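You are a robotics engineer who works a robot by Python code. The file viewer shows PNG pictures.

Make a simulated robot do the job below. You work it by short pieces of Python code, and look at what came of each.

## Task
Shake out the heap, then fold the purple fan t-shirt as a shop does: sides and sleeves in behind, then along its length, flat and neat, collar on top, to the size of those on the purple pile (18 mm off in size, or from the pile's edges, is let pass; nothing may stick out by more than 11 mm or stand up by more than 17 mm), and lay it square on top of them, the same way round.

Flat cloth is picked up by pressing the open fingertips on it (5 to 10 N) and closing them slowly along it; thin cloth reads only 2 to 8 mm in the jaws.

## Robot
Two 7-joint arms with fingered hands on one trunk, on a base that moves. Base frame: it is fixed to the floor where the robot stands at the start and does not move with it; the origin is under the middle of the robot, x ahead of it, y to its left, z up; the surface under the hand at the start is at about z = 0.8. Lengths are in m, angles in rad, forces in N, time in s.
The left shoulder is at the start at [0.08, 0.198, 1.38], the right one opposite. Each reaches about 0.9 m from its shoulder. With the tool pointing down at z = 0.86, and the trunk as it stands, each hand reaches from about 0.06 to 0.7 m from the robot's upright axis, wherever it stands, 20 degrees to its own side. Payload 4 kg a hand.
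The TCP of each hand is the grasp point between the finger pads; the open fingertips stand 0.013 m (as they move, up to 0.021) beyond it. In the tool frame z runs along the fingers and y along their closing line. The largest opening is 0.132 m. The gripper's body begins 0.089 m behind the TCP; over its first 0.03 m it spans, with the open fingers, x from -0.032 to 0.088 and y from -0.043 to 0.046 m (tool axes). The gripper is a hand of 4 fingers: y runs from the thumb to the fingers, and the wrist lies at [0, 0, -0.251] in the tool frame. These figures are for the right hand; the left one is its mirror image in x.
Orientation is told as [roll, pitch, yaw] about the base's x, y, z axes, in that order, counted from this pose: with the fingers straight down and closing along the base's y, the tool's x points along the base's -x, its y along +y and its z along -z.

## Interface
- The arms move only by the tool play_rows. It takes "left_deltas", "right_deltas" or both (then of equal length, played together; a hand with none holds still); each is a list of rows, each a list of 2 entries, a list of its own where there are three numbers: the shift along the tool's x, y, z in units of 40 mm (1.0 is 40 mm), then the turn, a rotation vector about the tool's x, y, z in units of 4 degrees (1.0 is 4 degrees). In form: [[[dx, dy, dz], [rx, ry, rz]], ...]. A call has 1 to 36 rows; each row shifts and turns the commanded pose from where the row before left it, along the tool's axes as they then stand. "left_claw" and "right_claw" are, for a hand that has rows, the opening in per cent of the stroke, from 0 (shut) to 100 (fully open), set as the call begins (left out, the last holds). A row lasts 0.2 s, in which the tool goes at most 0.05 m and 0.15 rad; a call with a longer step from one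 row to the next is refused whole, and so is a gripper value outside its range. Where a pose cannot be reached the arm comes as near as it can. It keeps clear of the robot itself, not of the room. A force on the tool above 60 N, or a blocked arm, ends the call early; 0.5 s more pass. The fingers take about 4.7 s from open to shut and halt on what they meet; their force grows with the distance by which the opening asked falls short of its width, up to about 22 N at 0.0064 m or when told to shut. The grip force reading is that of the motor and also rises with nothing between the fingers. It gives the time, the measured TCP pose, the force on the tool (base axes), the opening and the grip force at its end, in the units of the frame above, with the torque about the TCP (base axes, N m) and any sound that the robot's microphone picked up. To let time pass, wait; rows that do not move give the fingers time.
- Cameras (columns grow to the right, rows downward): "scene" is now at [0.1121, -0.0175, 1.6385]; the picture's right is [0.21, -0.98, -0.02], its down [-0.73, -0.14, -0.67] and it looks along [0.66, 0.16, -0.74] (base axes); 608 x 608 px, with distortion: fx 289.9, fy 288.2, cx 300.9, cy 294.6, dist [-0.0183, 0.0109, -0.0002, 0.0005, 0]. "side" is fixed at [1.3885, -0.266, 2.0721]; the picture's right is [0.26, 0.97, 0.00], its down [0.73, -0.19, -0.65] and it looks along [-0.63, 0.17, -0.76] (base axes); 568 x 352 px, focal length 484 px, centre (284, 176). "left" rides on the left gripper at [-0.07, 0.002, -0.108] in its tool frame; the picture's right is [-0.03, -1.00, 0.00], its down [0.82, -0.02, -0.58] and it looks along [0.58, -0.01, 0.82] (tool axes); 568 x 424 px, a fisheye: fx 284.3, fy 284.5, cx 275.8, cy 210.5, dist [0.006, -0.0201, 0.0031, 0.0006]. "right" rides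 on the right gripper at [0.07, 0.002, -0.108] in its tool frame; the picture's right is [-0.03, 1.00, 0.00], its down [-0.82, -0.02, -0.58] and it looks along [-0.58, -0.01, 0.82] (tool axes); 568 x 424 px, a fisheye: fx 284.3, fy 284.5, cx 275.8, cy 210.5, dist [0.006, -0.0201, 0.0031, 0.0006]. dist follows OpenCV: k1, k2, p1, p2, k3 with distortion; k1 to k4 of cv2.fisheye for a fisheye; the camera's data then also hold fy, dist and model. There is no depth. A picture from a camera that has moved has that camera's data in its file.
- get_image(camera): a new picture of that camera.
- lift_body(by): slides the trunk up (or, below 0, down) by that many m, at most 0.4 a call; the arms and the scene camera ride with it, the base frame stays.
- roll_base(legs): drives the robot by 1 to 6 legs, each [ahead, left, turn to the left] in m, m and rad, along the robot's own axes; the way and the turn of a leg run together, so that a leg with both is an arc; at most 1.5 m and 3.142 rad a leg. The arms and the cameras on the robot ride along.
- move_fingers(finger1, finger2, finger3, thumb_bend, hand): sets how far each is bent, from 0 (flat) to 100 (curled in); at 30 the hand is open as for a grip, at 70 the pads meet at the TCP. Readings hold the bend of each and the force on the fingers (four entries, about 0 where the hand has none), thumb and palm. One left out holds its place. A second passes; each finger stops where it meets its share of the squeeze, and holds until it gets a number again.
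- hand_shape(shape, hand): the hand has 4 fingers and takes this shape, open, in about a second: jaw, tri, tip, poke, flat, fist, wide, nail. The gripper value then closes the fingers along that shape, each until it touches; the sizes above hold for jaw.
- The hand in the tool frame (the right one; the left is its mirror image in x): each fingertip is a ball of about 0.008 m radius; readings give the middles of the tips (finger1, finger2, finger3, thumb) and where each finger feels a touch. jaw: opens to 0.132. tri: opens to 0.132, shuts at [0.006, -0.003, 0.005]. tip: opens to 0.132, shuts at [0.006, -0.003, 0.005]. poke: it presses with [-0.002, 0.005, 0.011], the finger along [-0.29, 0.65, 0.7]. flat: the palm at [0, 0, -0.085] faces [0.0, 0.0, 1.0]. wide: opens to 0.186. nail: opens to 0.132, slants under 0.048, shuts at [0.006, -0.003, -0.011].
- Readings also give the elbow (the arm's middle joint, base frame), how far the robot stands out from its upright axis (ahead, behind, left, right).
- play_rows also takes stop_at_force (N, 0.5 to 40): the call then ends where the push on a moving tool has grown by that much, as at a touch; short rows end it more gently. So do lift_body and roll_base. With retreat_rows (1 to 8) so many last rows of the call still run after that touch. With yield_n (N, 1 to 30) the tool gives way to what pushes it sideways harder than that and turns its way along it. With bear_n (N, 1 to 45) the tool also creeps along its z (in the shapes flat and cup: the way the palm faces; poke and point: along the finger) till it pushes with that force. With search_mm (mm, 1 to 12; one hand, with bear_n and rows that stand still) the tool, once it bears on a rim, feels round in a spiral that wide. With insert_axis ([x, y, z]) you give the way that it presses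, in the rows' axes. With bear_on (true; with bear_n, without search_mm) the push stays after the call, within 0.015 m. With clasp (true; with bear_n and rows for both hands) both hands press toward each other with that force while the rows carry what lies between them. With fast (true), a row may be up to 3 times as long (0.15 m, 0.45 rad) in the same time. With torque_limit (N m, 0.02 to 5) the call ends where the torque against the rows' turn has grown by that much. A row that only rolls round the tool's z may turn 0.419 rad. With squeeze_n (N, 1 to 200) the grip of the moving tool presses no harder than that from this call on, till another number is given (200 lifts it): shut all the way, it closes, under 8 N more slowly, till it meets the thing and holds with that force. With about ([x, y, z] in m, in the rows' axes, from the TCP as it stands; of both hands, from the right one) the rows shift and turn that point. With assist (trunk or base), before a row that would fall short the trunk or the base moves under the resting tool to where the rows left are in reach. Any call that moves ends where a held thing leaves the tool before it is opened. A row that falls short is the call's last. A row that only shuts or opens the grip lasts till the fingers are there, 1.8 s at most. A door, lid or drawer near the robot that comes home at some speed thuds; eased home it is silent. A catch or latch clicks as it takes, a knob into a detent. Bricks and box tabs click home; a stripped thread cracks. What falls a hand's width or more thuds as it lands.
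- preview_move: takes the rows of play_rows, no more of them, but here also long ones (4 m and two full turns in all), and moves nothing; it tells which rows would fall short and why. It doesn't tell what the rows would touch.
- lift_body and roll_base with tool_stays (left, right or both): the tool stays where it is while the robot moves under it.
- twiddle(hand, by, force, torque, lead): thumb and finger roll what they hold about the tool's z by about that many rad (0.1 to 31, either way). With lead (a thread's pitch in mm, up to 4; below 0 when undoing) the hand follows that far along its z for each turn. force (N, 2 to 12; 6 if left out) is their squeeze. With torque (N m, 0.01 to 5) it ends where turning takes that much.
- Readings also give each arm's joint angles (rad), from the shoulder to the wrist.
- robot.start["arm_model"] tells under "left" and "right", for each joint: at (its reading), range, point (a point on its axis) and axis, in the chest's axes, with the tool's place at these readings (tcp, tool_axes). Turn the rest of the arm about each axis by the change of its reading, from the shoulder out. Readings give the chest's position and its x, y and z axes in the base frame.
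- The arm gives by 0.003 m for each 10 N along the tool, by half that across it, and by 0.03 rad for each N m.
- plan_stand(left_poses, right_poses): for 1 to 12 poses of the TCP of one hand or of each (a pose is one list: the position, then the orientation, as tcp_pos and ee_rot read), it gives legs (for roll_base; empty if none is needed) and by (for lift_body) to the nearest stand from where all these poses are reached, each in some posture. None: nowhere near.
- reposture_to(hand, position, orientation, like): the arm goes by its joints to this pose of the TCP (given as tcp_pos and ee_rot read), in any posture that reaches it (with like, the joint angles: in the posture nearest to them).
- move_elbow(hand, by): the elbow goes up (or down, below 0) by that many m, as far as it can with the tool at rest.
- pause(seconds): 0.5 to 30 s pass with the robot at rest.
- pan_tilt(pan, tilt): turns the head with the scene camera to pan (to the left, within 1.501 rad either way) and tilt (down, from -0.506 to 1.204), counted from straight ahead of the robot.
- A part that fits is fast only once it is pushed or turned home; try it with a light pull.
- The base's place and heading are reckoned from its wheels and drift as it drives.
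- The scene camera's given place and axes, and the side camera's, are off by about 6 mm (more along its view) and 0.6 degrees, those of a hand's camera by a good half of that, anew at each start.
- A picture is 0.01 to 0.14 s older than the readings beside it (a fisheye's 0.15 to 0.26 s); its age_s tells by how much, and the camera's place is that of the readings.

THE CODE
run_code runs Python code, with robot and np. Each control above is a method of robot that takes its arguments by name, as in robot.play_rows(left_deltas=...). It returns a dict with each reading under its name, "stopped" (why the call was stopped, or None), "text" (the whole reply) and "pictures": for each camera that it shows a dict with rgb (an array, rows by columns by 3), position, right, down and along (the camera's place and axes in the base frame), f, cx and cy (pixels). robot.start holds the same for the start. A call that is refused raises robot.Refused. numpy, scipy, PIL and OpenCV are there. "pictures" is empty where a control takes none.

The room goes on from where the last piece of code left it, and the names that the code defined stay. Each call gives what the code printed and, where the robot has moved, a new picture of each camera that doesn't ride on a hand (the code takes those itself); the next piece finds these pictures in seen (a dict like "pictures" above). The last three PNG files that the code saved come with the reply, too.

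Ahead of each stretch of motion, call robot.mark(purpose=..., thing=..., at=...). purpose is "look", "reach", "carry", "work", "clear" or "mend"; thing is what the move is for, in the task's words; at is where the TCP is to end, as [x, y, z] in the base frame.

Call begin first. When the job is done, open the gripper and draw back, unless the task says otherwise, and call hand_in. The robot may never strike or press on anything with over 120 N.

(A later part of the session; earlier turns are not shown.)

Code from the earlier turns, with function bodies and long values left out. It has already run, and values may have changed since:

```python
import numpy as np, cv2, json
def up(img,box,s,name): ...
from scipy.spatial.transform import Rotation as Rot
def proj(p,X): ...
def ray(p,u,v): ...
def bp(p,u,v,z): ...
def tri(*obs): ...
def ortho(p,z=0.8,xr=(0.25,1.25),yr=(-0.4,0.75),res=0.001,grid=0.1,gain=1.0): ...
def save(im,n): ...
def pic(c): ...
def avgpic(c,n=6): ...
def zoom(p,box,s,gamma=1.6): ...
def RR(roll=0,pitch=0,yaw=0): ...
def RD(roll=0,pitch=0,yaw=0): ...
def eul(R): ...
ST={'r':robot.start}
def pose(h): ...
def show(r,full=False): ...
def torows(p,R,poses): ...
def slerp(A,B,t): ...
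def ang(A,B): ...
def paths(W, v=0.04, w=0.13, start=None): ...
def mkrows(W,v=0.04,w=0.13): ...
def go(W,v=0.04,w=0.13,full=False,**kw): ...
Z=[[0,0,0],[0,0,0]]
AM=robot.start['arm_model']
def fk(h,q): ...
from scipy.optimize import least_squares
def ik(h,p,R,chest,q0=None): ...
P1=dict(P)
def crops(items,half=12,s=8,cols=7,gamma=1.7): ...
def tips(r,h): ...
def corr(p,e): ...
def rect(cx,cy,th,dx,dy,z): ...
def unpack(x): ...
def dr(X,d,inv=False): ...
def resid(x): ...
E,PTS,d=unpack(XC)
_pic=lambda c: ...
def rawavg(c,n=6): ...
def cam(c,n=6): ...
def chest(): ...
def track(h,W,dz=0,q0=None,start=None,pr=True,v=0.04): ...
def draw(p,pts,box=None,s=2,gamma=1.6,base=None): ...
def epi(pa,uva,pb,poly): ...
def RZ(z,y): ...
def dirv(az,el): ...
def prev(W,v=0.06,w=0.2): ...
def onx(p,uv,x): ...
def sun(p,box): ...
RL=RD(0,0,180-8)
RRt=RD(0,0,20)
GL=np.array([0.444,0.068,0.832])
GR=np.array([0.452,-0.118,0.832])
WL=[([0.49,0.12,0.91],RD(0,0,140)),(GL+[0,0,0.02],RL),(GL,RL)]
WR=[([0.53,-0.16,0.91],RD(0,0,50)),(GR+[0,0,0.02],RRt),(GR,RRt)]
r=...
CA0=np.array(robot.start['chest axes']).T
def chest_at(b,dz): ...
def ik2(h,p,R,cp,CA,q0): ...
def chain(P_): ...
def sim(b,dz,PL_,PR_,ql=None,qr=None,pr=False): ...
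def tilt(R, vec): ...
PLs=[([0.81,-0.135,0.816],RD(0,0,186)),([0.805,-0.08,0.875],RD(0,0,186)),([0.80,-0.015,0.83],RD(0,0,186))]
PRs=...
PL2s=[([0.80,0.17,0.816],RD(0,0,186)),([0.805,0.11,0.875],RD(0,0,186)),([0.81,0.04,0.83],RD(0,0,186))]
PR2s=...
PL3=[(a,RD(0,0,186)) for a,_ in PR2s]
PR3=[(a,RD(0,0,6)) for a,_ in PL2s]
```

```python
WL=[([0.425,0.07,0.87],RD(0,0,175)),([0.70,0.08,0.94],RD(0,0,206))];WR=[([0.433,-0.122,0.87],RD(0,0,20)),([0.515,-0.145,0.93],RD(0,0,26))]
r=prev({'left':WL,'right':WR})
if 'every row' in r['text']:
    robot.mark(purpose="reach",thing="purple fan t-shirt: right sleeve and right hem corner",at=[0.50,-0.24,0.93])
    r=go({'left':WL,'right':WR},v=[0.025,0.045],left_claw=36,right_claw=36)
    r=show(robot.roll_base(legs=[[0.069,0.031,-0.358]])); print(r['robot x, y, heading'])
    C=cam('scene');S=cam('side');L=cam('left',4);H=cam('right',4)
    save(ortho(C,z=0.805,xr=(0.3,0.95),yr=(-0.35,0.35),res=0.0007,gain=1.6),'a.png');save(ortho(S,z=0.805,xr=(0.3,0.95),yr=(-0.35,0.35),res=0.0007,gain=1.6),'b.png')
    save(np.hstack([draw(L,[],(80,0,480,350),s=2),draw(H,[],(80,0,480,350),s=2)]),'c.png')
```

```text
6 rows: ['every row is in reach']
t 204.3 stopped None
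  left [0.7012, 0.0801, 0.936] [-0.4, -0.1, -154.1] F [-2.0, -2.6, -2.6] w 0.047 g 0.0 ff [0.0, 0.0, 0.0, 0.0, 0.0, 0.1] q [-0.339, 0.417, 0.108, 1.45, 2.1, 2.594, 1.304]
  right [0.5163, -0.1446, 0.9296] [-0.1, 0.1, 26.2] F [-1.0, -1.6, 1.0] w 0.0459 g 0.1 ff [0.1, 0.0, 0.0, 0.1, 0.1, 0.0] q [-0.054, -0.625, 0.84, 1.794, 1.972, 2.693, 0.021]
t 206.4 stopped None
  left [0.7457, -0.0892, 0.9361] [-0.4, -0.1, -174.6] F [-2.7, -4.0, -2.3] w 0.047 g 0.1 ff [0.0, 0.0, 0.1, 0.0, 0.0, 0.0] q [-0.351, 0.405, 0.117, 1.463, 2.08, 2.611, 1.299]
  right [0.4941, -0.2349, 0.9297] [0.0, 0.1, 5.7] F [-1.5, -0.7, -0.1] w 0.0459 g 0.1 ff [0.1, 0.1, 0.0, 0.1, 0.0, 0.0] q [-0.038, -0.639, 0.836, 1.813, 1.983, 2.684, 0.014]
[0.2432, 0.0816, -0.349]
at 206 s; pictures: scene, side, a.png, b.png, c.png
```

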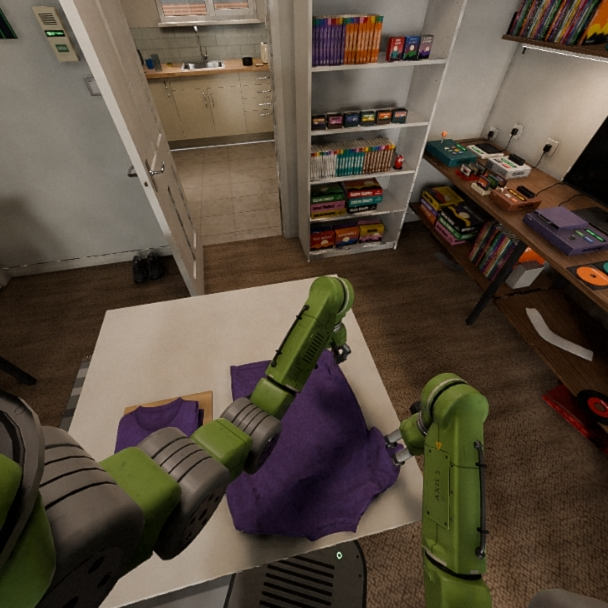

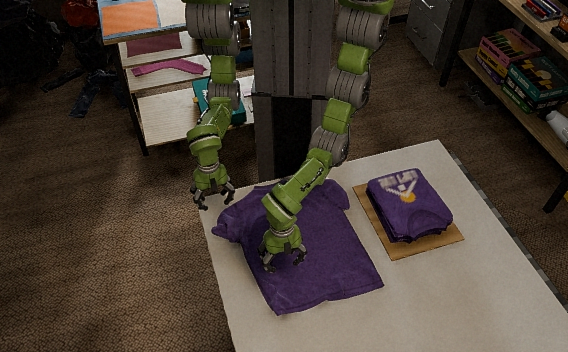

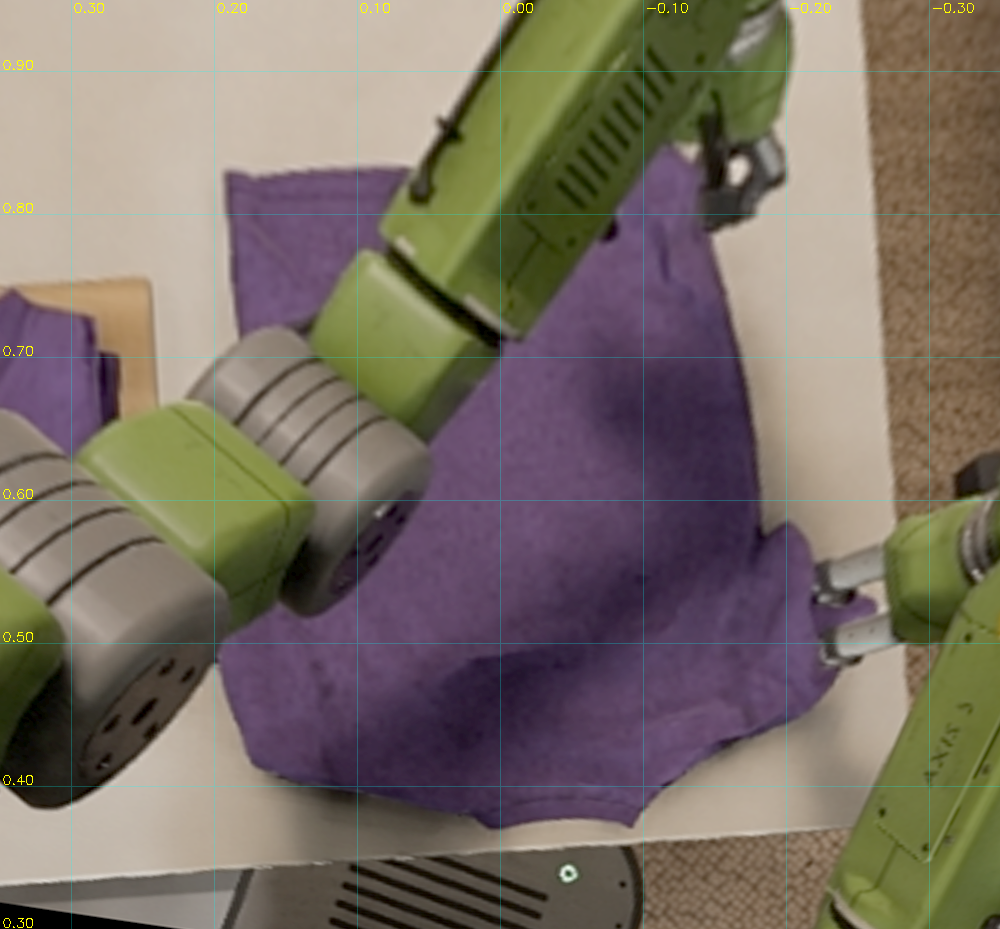

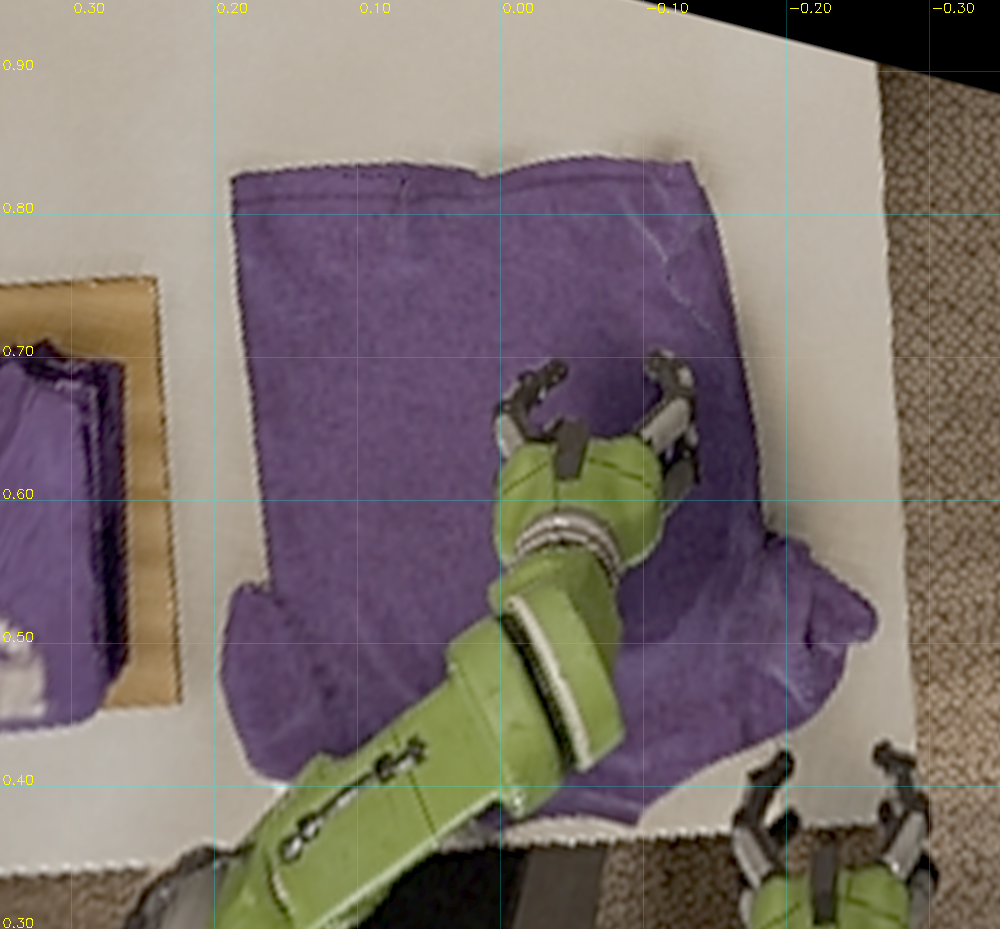

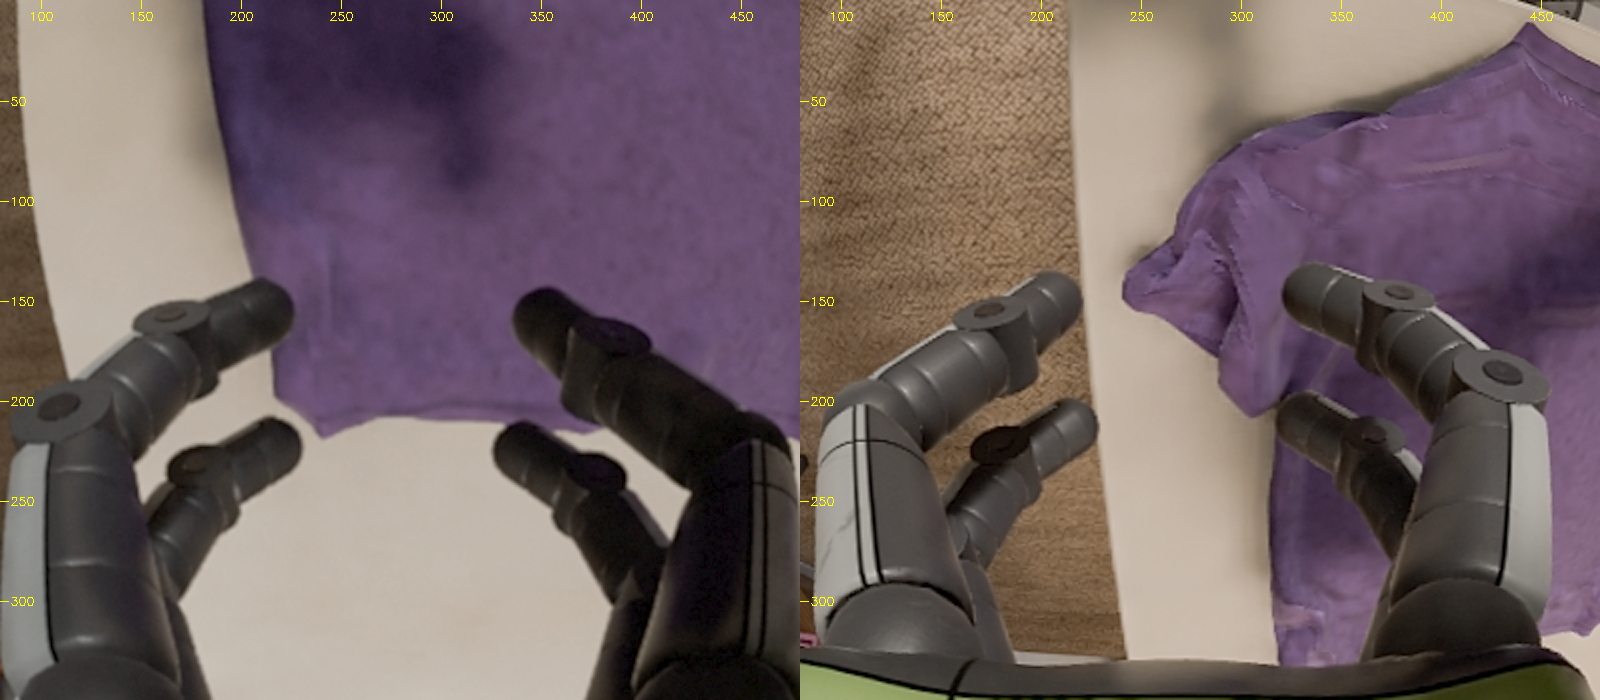

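```python
from scipy.ndimage import map_coordinates
def edge_obs(p,d,rng_=5):
    g=p['rgb'].astype(float); lum=g.mean(2); obs=[]
    segs=[('T3','T4',1),('T4','T2',1),('T2','T1',1),('T1','T3',1),('B1','B2',0),('B2','B3',0),('B4','B1',0),('B3','B4',0)]
    for a,b,tb in segs:
        cen=(PTS['T1']+PTS['T4'])/2 if tb else (PTS['B1']+PTS['B3'])/2
        for t in np.linspace(0.04,0.96,40 if tb else 14):
            X=PTS[a]*(1-t)+PTS[b]*t; tg=PTS[b]-PTS[a]; tg/=np.linalg.norm(tg); n=np.array([-tg[1],tg[0],0]); n*=np.sign(n@(X-cen))
            if (dr(X,d)-p['position'])@p['along']<0.02: continue
            uv=proj(p,dr(X,d)); tu=proj(p,dr(X+0.005*tg,d))-uv; nu=np.array([-tu[1],tu[0]])/np.linalg.norm(tu); nu*=np.sign(nu@(proj(p,dr(X+0.005*n,d))-uv))
            if not(8<uv[0]<g.shape[1]-8 and 8<uv[1]<g.shape[0]-8): continue
            s=np.arange(-rng_,rng_+.01,0.25); pts=uv+s[:,None]*nu
            col=np.stack([map_coordinates(g[...,k],[pts[:,1],pts[:,0]],order=1) for k in range(3)],1)
            tab=col[0] if tb else col[-1]; oth=col[-1] if tb else col[0]
            if not(tab.min()>95 and tab[0]>tab[1]>tab[2]-3 and tab[0]-tab[2]<50): continue
            if tb:
                if oth.mean()>0.6*tab.mean() or oth[1]>oth[0]+3: continue
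                pr=col.mean(1)
            else:
                if not(oth[0]>oth[1]>oth[2] and oth[0]-oth[2]>55): continue
                pr=-col[:,2]
            mid=(pr[0]+pr[-1])/2; k=np.argmax(pr<mid)
            if k<1: continue
            s0=s[k-1]+0.25*(pr[k-1]-mid)/(pr[k-1]-pr[k]); obs.append((X,uv+s0*nu,nu,a+b))
    return obs
def drift(ps,d0=(0,0,0),pr=True):
    d=np.array(d0,float)
    for it in range(2):
        O=[(p,o) for p in ps for o in edge_obs(p,d)]
        f=lambda d: np.array([(proj(p,dr(o[0],d))-o[1])@o[2] for p,o in O])
        s=least_squares(f,d,loss='cauchy',f_scale=0.5); d=s.x
    if pr: print('n',len(O),'d',d,'pile shift',dr(np.array([.6,.36,0]),d)-[.6,.36,0],'shirt shift',dr(np.array([.6,0,0]),d)-[.6,0,0],'med',np.median(abs(s.fun)).round(2))
    return d
print('ref');d1=drift([corr(P1['scene'],E['scene'])]); drift([S]); 
D=drift([C]); drift([C,L,H])
def moved(p,d):
    q=dict(p); Qm=Rot.from_rotvec([0,0,d[2]]).as_matrix(); q['position']=dr(p['position'],d)
    for k in('right','down','along'): q[k]=Qm@p[k]
    return q
save(np.hstack([zoom(L,(170,110,290,230),6,1.7),zoom(H,(225,60,345,180),6,1.6)]),'a.png')
for uv in[(200,110),(207,140),(215,170),(217,197),(241,218),(300,208)]: print(uv,bp(L,*uv,0.805),bp(L,*uv,0.82))
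for uv in[(241,143),(250,152),(270,125),(290,178),(305,207)]: print(uv,bp(H,*uv,0.805),bp(H,*uv,0.82))
```

```text
ref
n 109 d [-0.0024 -0.0003 -0.0011] pile shift [-0.002 -0.001  0.   ] shirt shift [-0.0024 -0.001   0.    ] med 0.28
n 106 d [ 0.0015 -0.0003 -0.0006] pile shift [ 0.0017 -0.0006  0.    ] shirt shift [ 0.0015 -0.0006  0.    ] med 0.26
n 104 d [-0.0011  0.0003  0.0047] pile shift [-0.0027  0.0031  0.    ] shirt shift [-0.0011  0.0031  0.    ] med 0.31
n 205 d [-0.0002 -0.0005  0.0049] pile shift [-0.002   0.0025  0.    ] shirt shift [-0.0002  0.0025  0.    ] med 0.31
(200, 110) [ 0.7451 -0.1552  0.805 ] [ 0.7407 -0.1517  0.82  ]
(207, 140) [ 0.7729 -0.1485  0.805 ] [ 0.7668 -0.1453  0.82  ]
(215, 170) [ 0.8029 -0.1406  0.805 ] [ 0.7949 -0.138   0.82  ]
(217, 197) [ 0.8331 -0.1385  0.805 ] [ 0.8233 -0.136   0.82  ]
(241, 218) [ 0.8566 -0.1131  0.805 ] [ 0.8452 -0.1122  0.82  ]
(300, 208) [ 0.8371 -0.0539  0.805 ] [ 0.827  -0.0567  0.82  ]
(241, 143) [ 0.5234 -0.2628  0.805 ] [ 0.5172 -0.2613  0.82  ]
(250, 152) [ 0.532  -0.2542  0.805 ] [ 0.5253 -0.2533  0.82  ]
(270, 125) [ 0.5044 -0.2374  0.805 ] [ 0.4994 -0.2375  0.82  ]
(290, 178) [ 0.5571 -0.2145  0.805 ] [ 0.5489 -0.216   0.82  ]
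(305, 207) [ 0.5904 -0.1953  0.805 ] [ 0.5801 -0.198   0.82  ]
at 206 s; pictures: a.png
```

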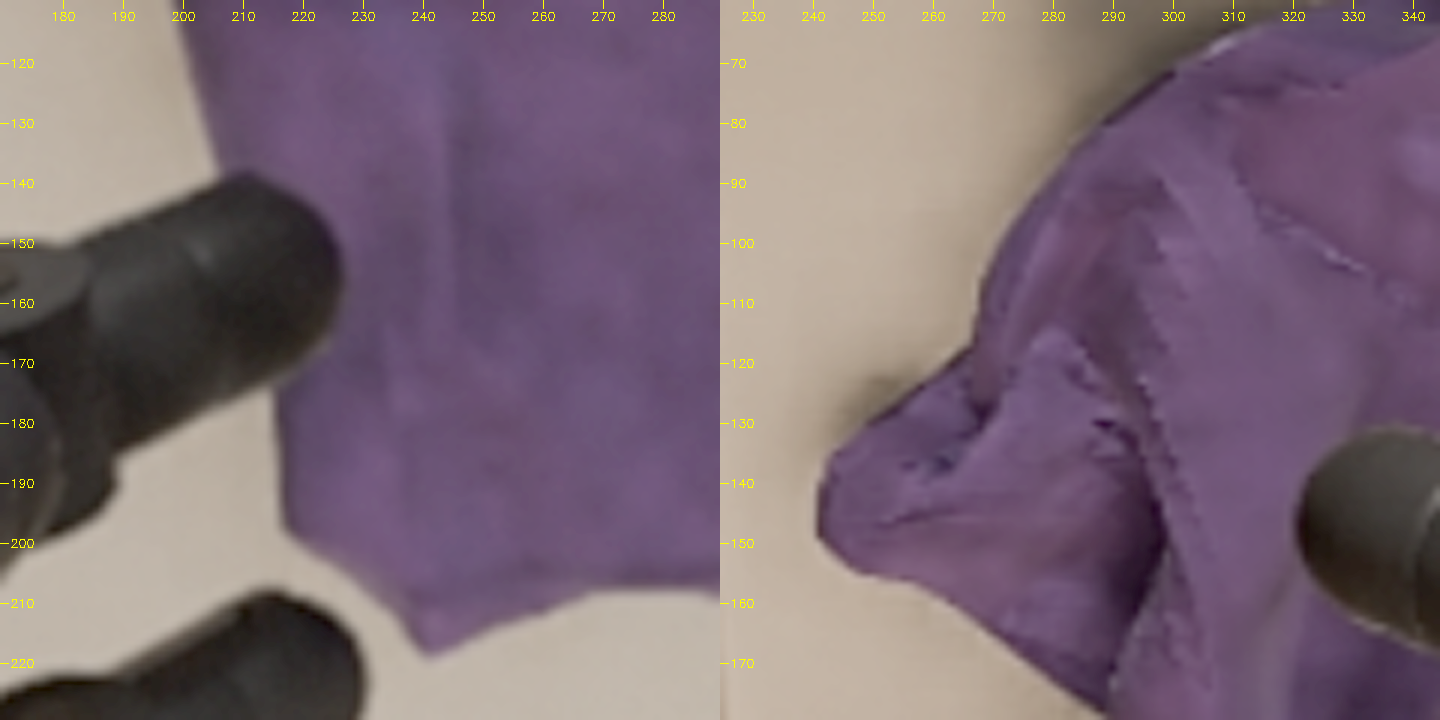

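```python
GL=np.array([0.803,-0.130,0.828]);RL=RD(0,0,189);GR=np.array([0.541,-0.249,0.828]);RRt=RD(0,0,2)
WL=[(GL+[0,0,0.04],RL),(GL,RL)];WR=[(GR+[0,0,0.04],RRt),(GR,RRt)]
r=prev({'left':WL+[(GL-[0,0,0.013],RL),(GL+[0.02,-0.015,0],RL)],'right':WR+[(GR-[0,0,0.013],RRt),(GR+[0,-0.04,0.01],RRt)]})
if 'every row' in r['text']:
    robot.mark(purpose="reach",thing="purple fan t-shirt: right sleeve and right hem corner",at=[0.541,-0.249,0.815])
    r=go({'left':WL,'right':WR},v=[0.035,0.018],left_claw=36,right_claw=24)
    r=show(robot.play_rows(left_deltas=[Z]*7,right_deltas=[Z]*7,bear_n=6))
    save(np.hstack([draw(cam('left',2),[],(80,0,480,350),s=2),draw(cam('right',2),[],(80,0,480,350),s=2)]),'c.png')
```

```text
5 rows: ['left hand would fall short: row 5 (row 5: the arm is stretched; short by 0.009 m and 0.0 rad; the last pose is in reach with the trunk moved by -0.15 m; with assist the robot looks for a place from which the rows are in reach)']
at 206 s; pictures: scene, side
```

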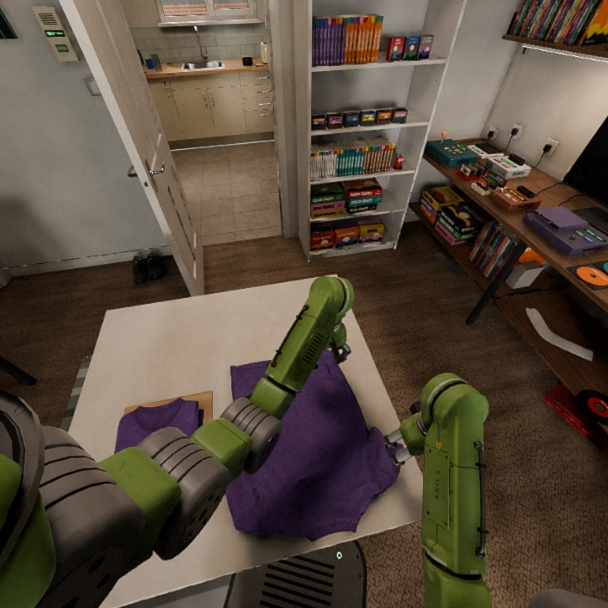

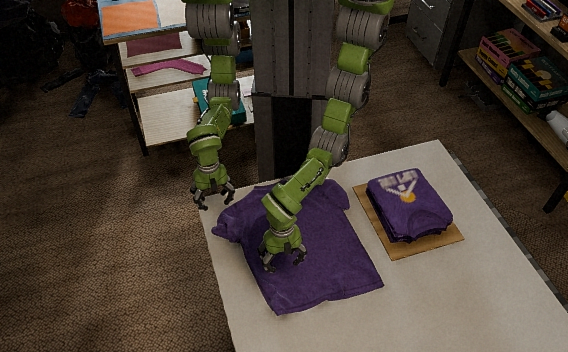

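```python
robot.mark(purpose="reach",thing="purple fan t-shirt: right sleeve and right hem corner",at=[0.541,-0.249,0.815])
r=show(robot.lift_body(by=-0.04))
WL=[(GL+[0,0,0.035],RL),(GL,RL)];WR=[(GR+[0,0,0.035],RRt),(GR,RRt)]
r=prev({'left':WL+[(GL-[0,0,0.013],RL),(GL+[0.02,-0.015,0],RL)],'right':WR+[(GR-[0,0,0.013],RRt),(GR+[0,-0.04,0.01],RRt)]})
if 'every row' in r['text']:
    r=go({'left':WL,'right':WR},v=[0.03,0.018],left_claw=36,right_claw=24)
    r=show(robot.play_rows(left_deltas=[Z]*7,right_deltas=[Z]*7,bear_n=6))
    save(np.hstack([draw(cam('left',2),[],(80,0,480,350),s=2),draw(cam('right',2),[],(80,0,480,350),s=2)]),'c.png')
```

```text
t 207.6 stopped None
  left [0.7445, -0.0889, 0.8967] [-0.4, 0.0, -174.6] F [-3.2, -3.7, -1.4] w 0.047 g 0.2 ff [0.1, 0.0, 0.0, 0.0, 0.0, 0.0] q [-0.354, 0.408, 0.112, 1.464, 2.082, 2.609, 1.304]
  right [0.4923, -0.2347, 0.8909] [-0.1, 0.1, 5.7] F [-1.0, -1.9, -0.3] w 0.0459 g 0.0 ff [0.0, 0.0, 0.0, 0.0, 0.1, 0.0] q [-0.033, -0.635, 0.827, 1.822, 1.977, 2.691, 0.002]
5 rows: ['every row is in reach']
t 209.6 stopped None
  left [0.8034, -0.1297, 0.8288] [0.0, 0.0, -171.1] F [-1.1, -4.1, -2.1] w 0.047 g 0.1 ff [0.0, 0.0, 0.0, 0.0, 0.0, 0.0] q [-0.34, 0.74, -0.131, 1.023, 2.506, 1.979, 1.768]
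  right [0.5422, -0.2482, 0.8274] [0.1, -0.2, 2.0] F [-2.4, -1.6, -0.9] w 0.031 g 0.1 ff [0.0, 0.0, 0.0, 0.0, 0.1, 0.0] q [-0.035, -0.342, 0.513, 1.714, 2.218, 2.396, 0.307]
t 211.5 stopped None
  left [0.8032, -0.1298, 0.8158] [-0.2, 0.2, -171.0] F [-2.1, -4.1, 5.8] w 0.0473 g 0.0 ff [0.0, 0.0, 0.0, 0.0, 0.0, 0.1] q [-0.344, 0.763, -0.152, 0.963, 2.541, 1.901, 1.812]
  right [0.5423, -0.2478, 0.8146] [0.3, -0.1, 1.9] F [-3.7, -1.1, 8.9] w 0.0317 g 0.0 ff [0.1, 0.0, 0.2, 0.0, 1.5, 0.0] q [-0.031, -0.319, 0.471, 1.696, 2.262, 2.335, 0.349]
at 212 s; pictures: scene, side, c.png
```

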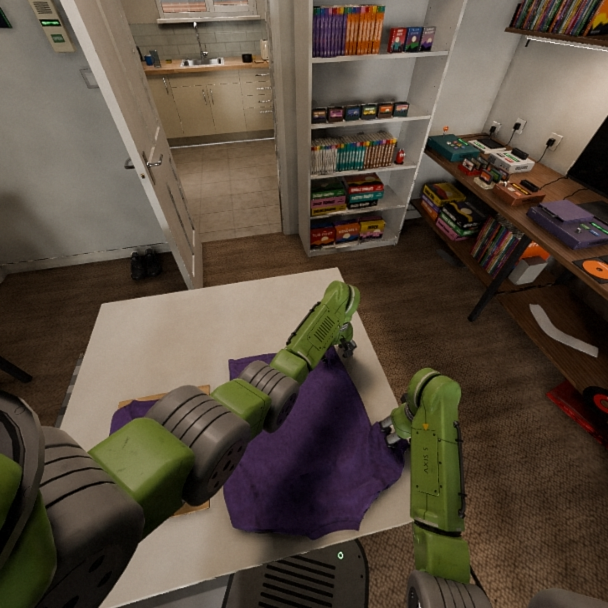

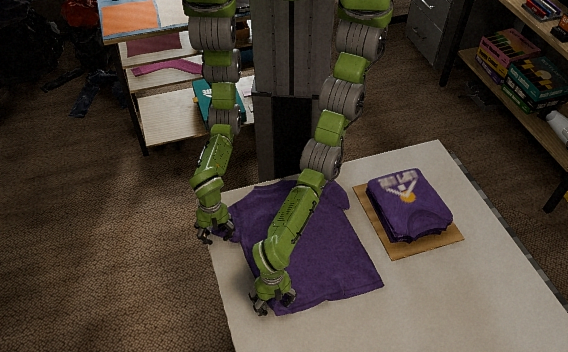

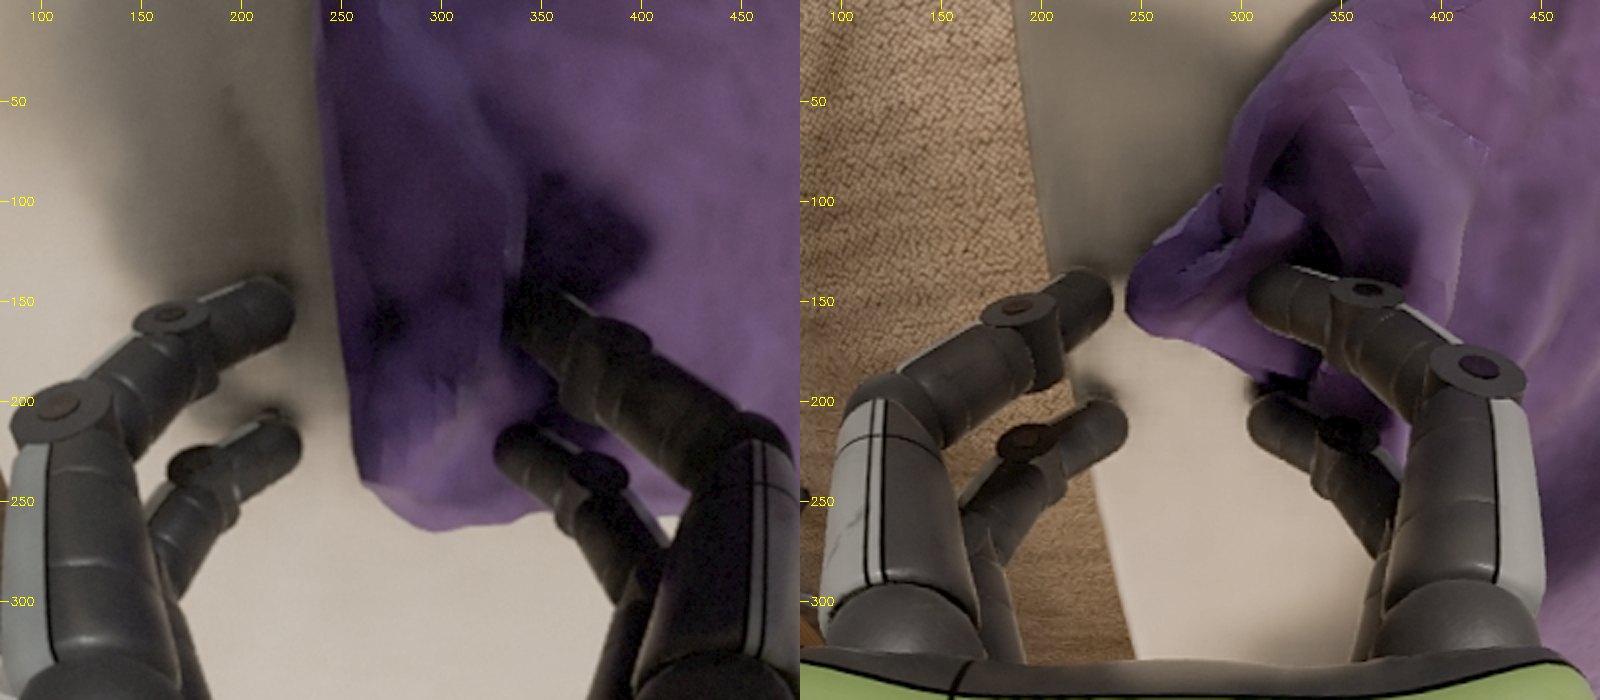

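```python
r=show(robot.play_rows(left_deltas=[Z]*8,right_deltas=[Z]*8,bear_n=6,left_claw=0,right_claw=0))
a=np.hstack([draw(cam('left',2),[],(80,0,480,350),s=2,gamma=2),draw(cam('right',2),[],(80,0,480,350),s=2,gamma=2)]); save(a,'a.png')
robot.mark(purpose="work",thing="purple fan t-shirt: draw the right sleeve and hem corner straight",at=[0.545,-0.29,0.83])
pl,Rl=pose('left');pr,Rr=pose('right')
r=go({'left':[(pl+[0.002,-0.002,0.010],Rl),(pl+[0.014,-0.016,0.012],Rl)],'right':[(pr+[0,-0.004,0.012],Rr),(pr+[0.002,-0.04,0.016],Rr)]},v=0.009)
def world():
    global C,S,L,H
    C=cam('scene',5);S=moved(cam('side',5),D);L=cam('left',3);H=cam('right',3)
world()
kw=dict(z=0.805,xr=(0.33,0.90),yr=(-0.35,0.25),res=0.00075,gain=1.6,grid=0.05)
save(np.hstack([ortho(C,**kw),ortho(S,**kw)]),'b.png')
save(np.hstack([draw(L,[],s=1.4,gamma=1.8),draw(H,[],s=1.4,gamma=1.8)]),'c.png')
```

```text
t 215.4 stopped None
  left [0.8037, -0.1306, 0.8166] [0.1, 0.0, -171.0] F [-3.6, -3.3, 6.5] w 0.0 g 22.1 ff [0.1, 0.1, 0.1, 0.0, 0.0, 0.0] q [-0.34, 0.763, -0.152, 0.967, 2.546, 1.904, 1.806]
  right [0.5421, -0.2484, 0.8153] [0.1, -0.2, 2.0] F [0.0, -2.4, 6.3] w 0.0 g 21.7 ff [0.1, 0.1, 0.0, 0.1, 2.7, 0.0] q [-0.033, -0.325, 0.473, 1.7, 2.26, 2.335, 0.351]
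t 217.3 stopped None
  left [0.8168, -0.1461, 0.8242] [0.0, -0.1, -171.1] F [-3.1, -3.3, -1.8] w 0.0 g 22.2 ff [0.0, 0.1, 0.0, 0.1, 0.0, 0.1] q [-0.347, 0.864, -0.169, 0.838, 2.576, 1.841, 1.843]
  right [0.5445, -0.2883, 0.8296] [0.2, -0.2, 2.0] F [-1.2, -2.2, 0.2] w 0.0 g 22.1 ff [0.0, 0.0, 0.1, 0.0, 0.1, 0.0] q [0.08, -0.297, 0.531, 1.656, 2.217, 2.4, 0.19]
at 217 s; pictures: scene, side, a.png, b.png, c.png
```

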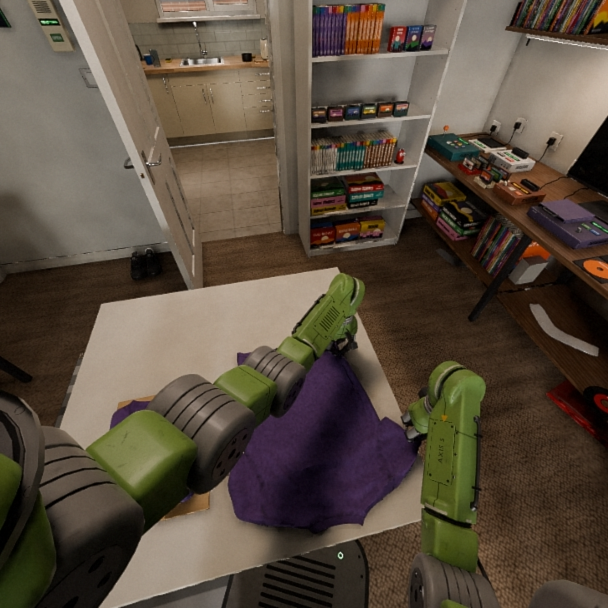

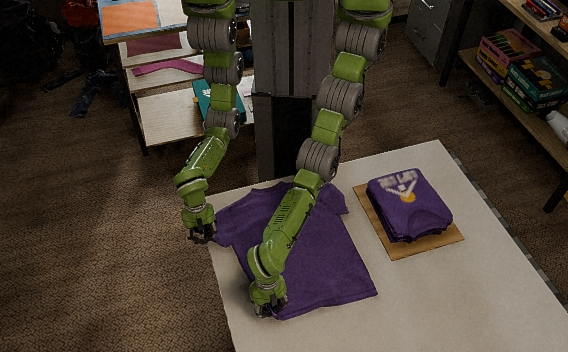

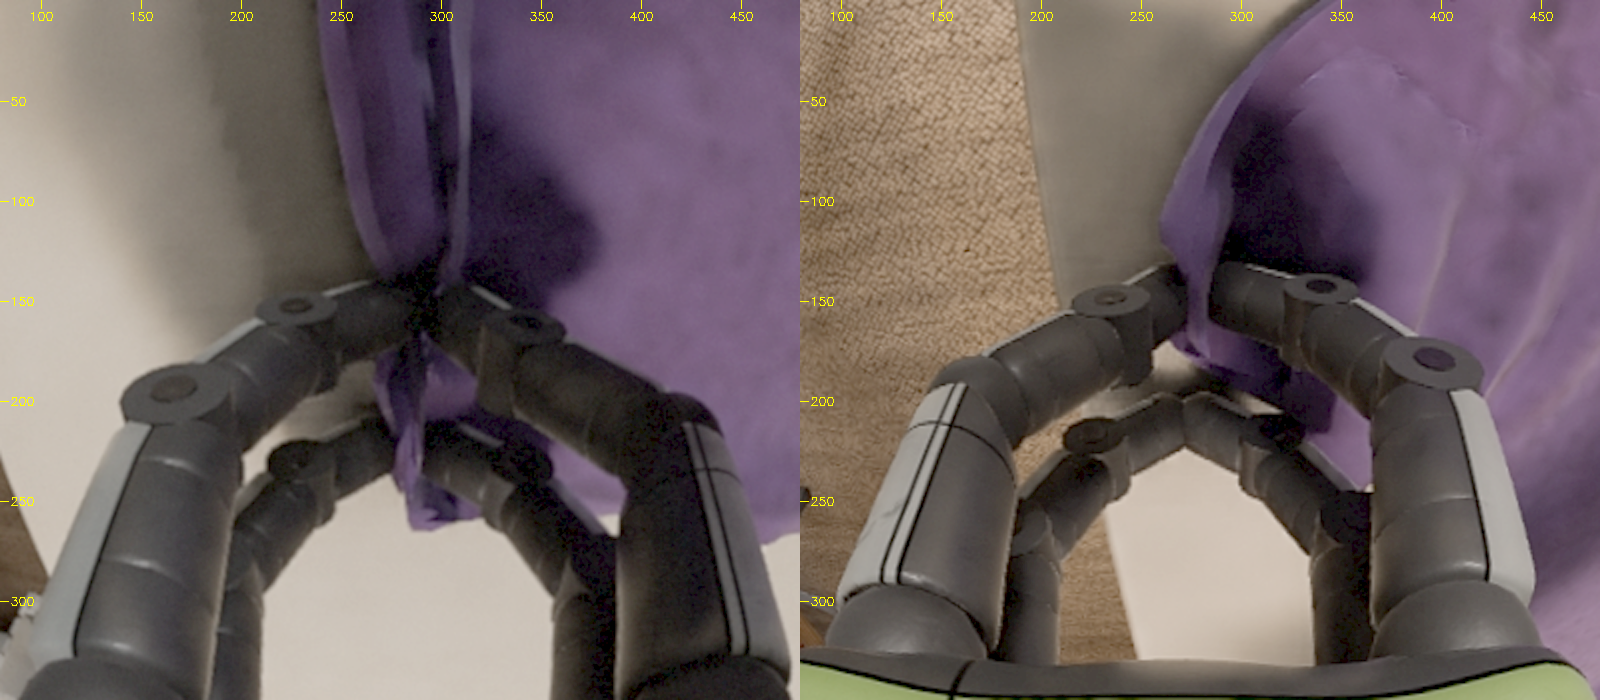

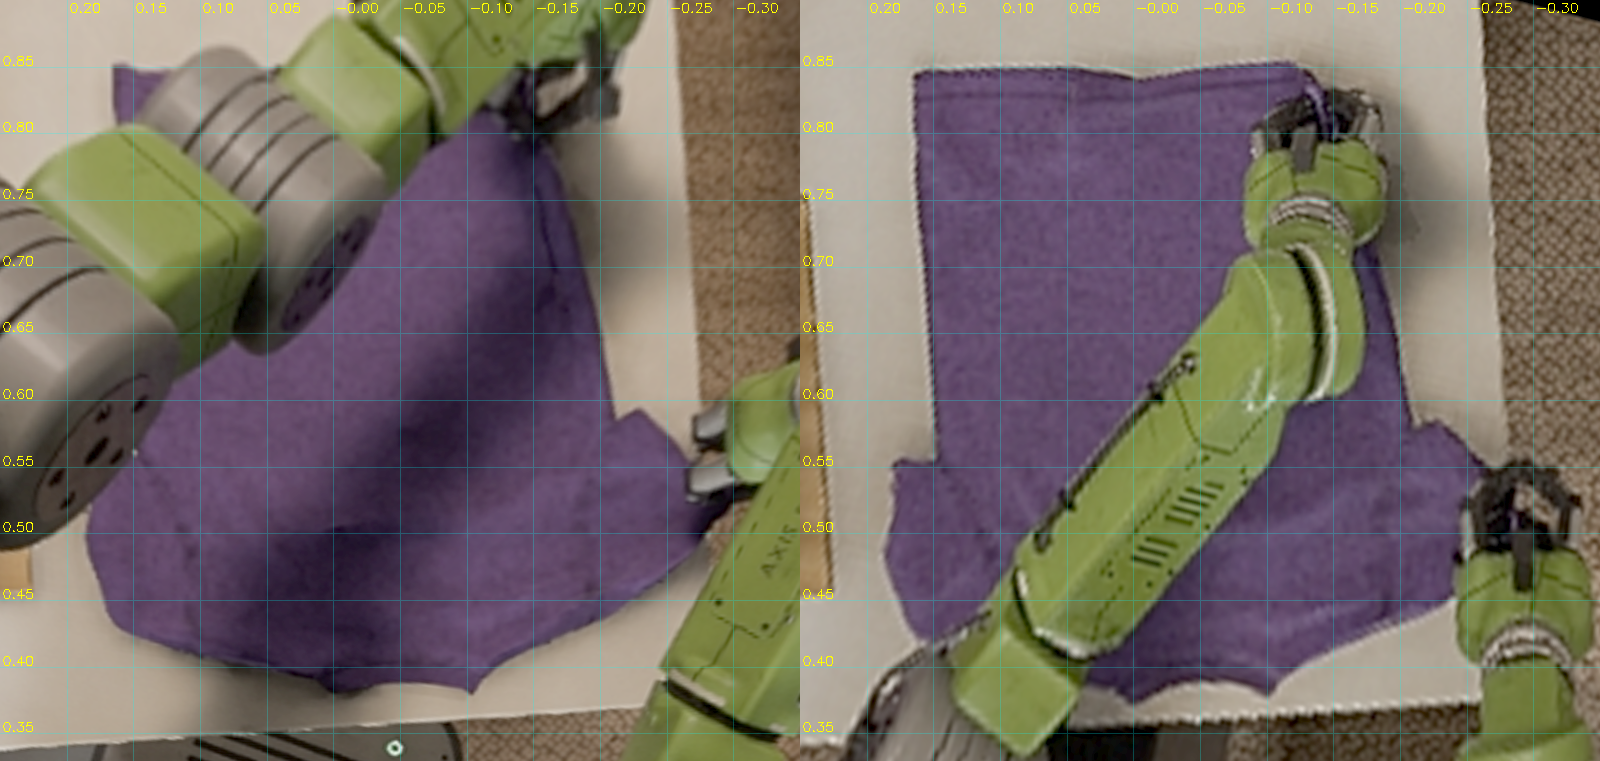

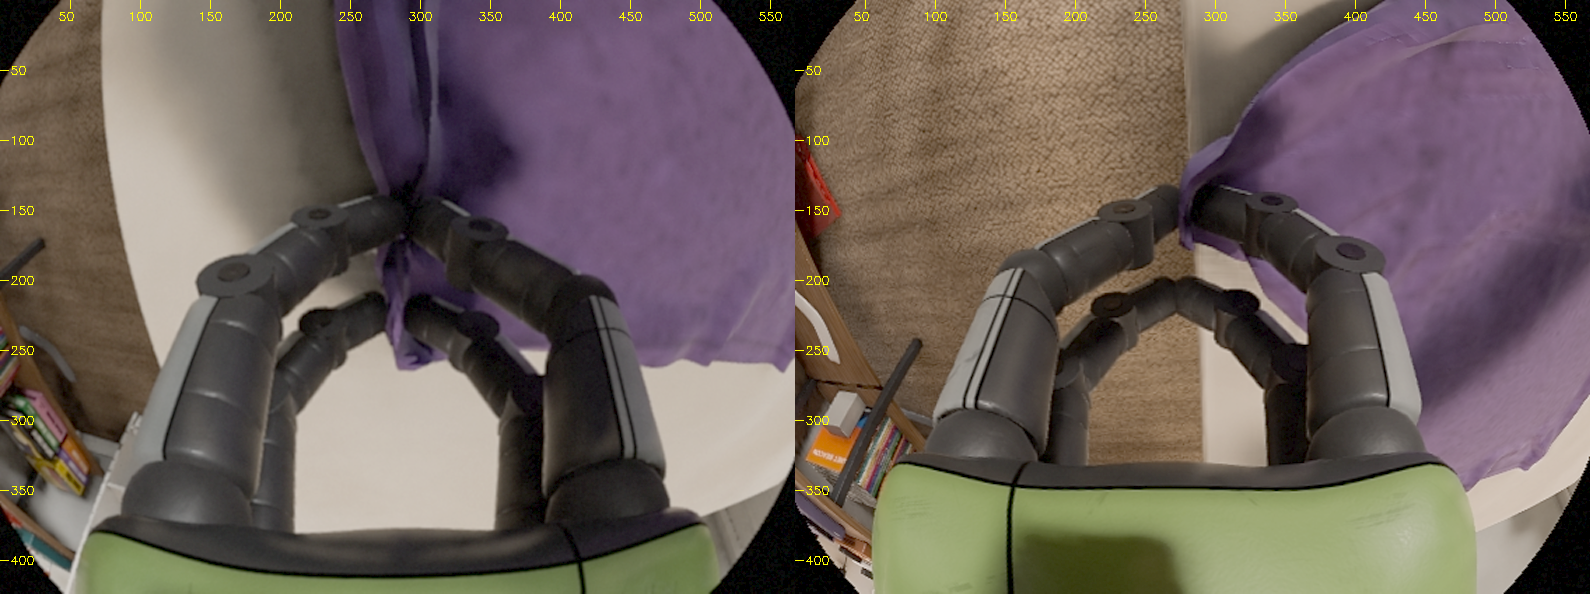

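```python
def frame(N,deg):
    a=np.radians(deg); return np.array([N[0],N[1],0.]),np.array([np.cos(a),np.sin(a),0]),np.array([-np.sin(a),np.cos(a),0])
N,U,V=frame((0.380,-0.0525),5.8)
def arc(p,R0_,R1_,mirror_v,hfac,zend,n,du=0.0,hmin=0.0):
    v0=(p-N)@V; rad=mirror_v-v0; out=[]
    for k in range(1,n+1):
        t=k/n; th=np.pi*t
        q=p+V*rad*(1-np.cos(th))+U*du*t; q[2]=p[2]+(zend-p[2])*t+max(abs(rad)*hfac,hmin)*np.sin(th)
        out.append((q,slerp(R0_,R1_,t)))
    return out
pl,Rl=pose('left');pr,Rr=pose('right')
aL=arc(pl,Rl,RD(0,0,184),-0.0985,0.8,0.829,22,du=0.003)
aR=arc(pr,Rr,tilt(RD(0,0,8),[0,8]),-0.0985,0.62,0.832,22)
print(aL[-1][0],aR[-1][0],aR[10][0])
rows=dict(left_deltas=torows(pl,Rl,aL),right_deltas=torows(pr,Rr,aR))
t=robot.preview_move(**rows)['text']; print(t[:400])
if 'every row' in t:
    robot.mark(purpose="work",thing="purple fan t-shirt: fold the right side and sleeve in",at=aR[-1][0].tolist())
    r=show(robot.play_rows(**rows))
    world()
    def guides(im,z=0.805,xr=(0.33,0.90),yr=(-0.25,0.25),res=0.00075,vs=(-0.0975,0,0.0975)):
        for v in vs:
            a=N+V*v;b=a+U*0.48
            cv2.line(im,(int((yr[1]-a[1])/res),int((xr[1]-a[0])/res)),(int((yr[1]-b[1])/res),int((xr[1]-b[0])/res)),(255,60,0),1)
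        return im
    kw=dict(z=0.808,xr=(0.33,0.90),yr=(-0.25,0.25),res=0.00075,gain=1.6,grid=0.05)
    save(np.hstack([guides(ortho(C,**kw)),guides(ortho(S,**kw))]),'b.png')
    save(np.hstack([draw(L,[],s=1.4,gamma=1.8),draw(H,[],s=1.4,gamma=1.8)]),'c.png')
```

```text
[ 0.812  -0.0687  0.829 ] [0.5136 0.0156 0.832 ] [ 0.5291 -0.1364  0.9255]
every row is in reach
left fingertips at the last pose, as now bent (base frame): [[0.794, -0.074, 0.823], [0.83, -0.073, 0.823], [0.829, -0.056, 0.824], [0.793, -0.058, 0.823]]
right fingertips at the last pose, as now bent (base frame): [[0.493, 0.026, 0.827], [0.53, 0.023, 0.826], [0.531, 0.014, 0.825], [0.495, 0.011, 0.824]]
t 222.9 stopped None
  left [0.8123, -0.0687, 0.8296] [-0.1, 0.5, -175.9] F [-2.9, -4.2, -1.4] w 0.0 g 22.1 ff [0.0, 0.0, 0.0, 0.0, 0.0, 0.0] q [-0.243, 0.616, -0.126, 1.227, 2.433, 2.101, 1.52]
  right [0.5124, 0.0158, 0.8312] [7.8, -1.0, 7.8] F [-2.6, -3.0, -0.6] w 0.0 g 22.1 ff [0.0, 0.0, 0.0, 0.0, 0.0, 0.1] q [-0.817, -0.49, 0.712, 1.607, 2.461, 2.222, 1.133]
at 223 s; pictures: scene, side, b.png, c.png
```

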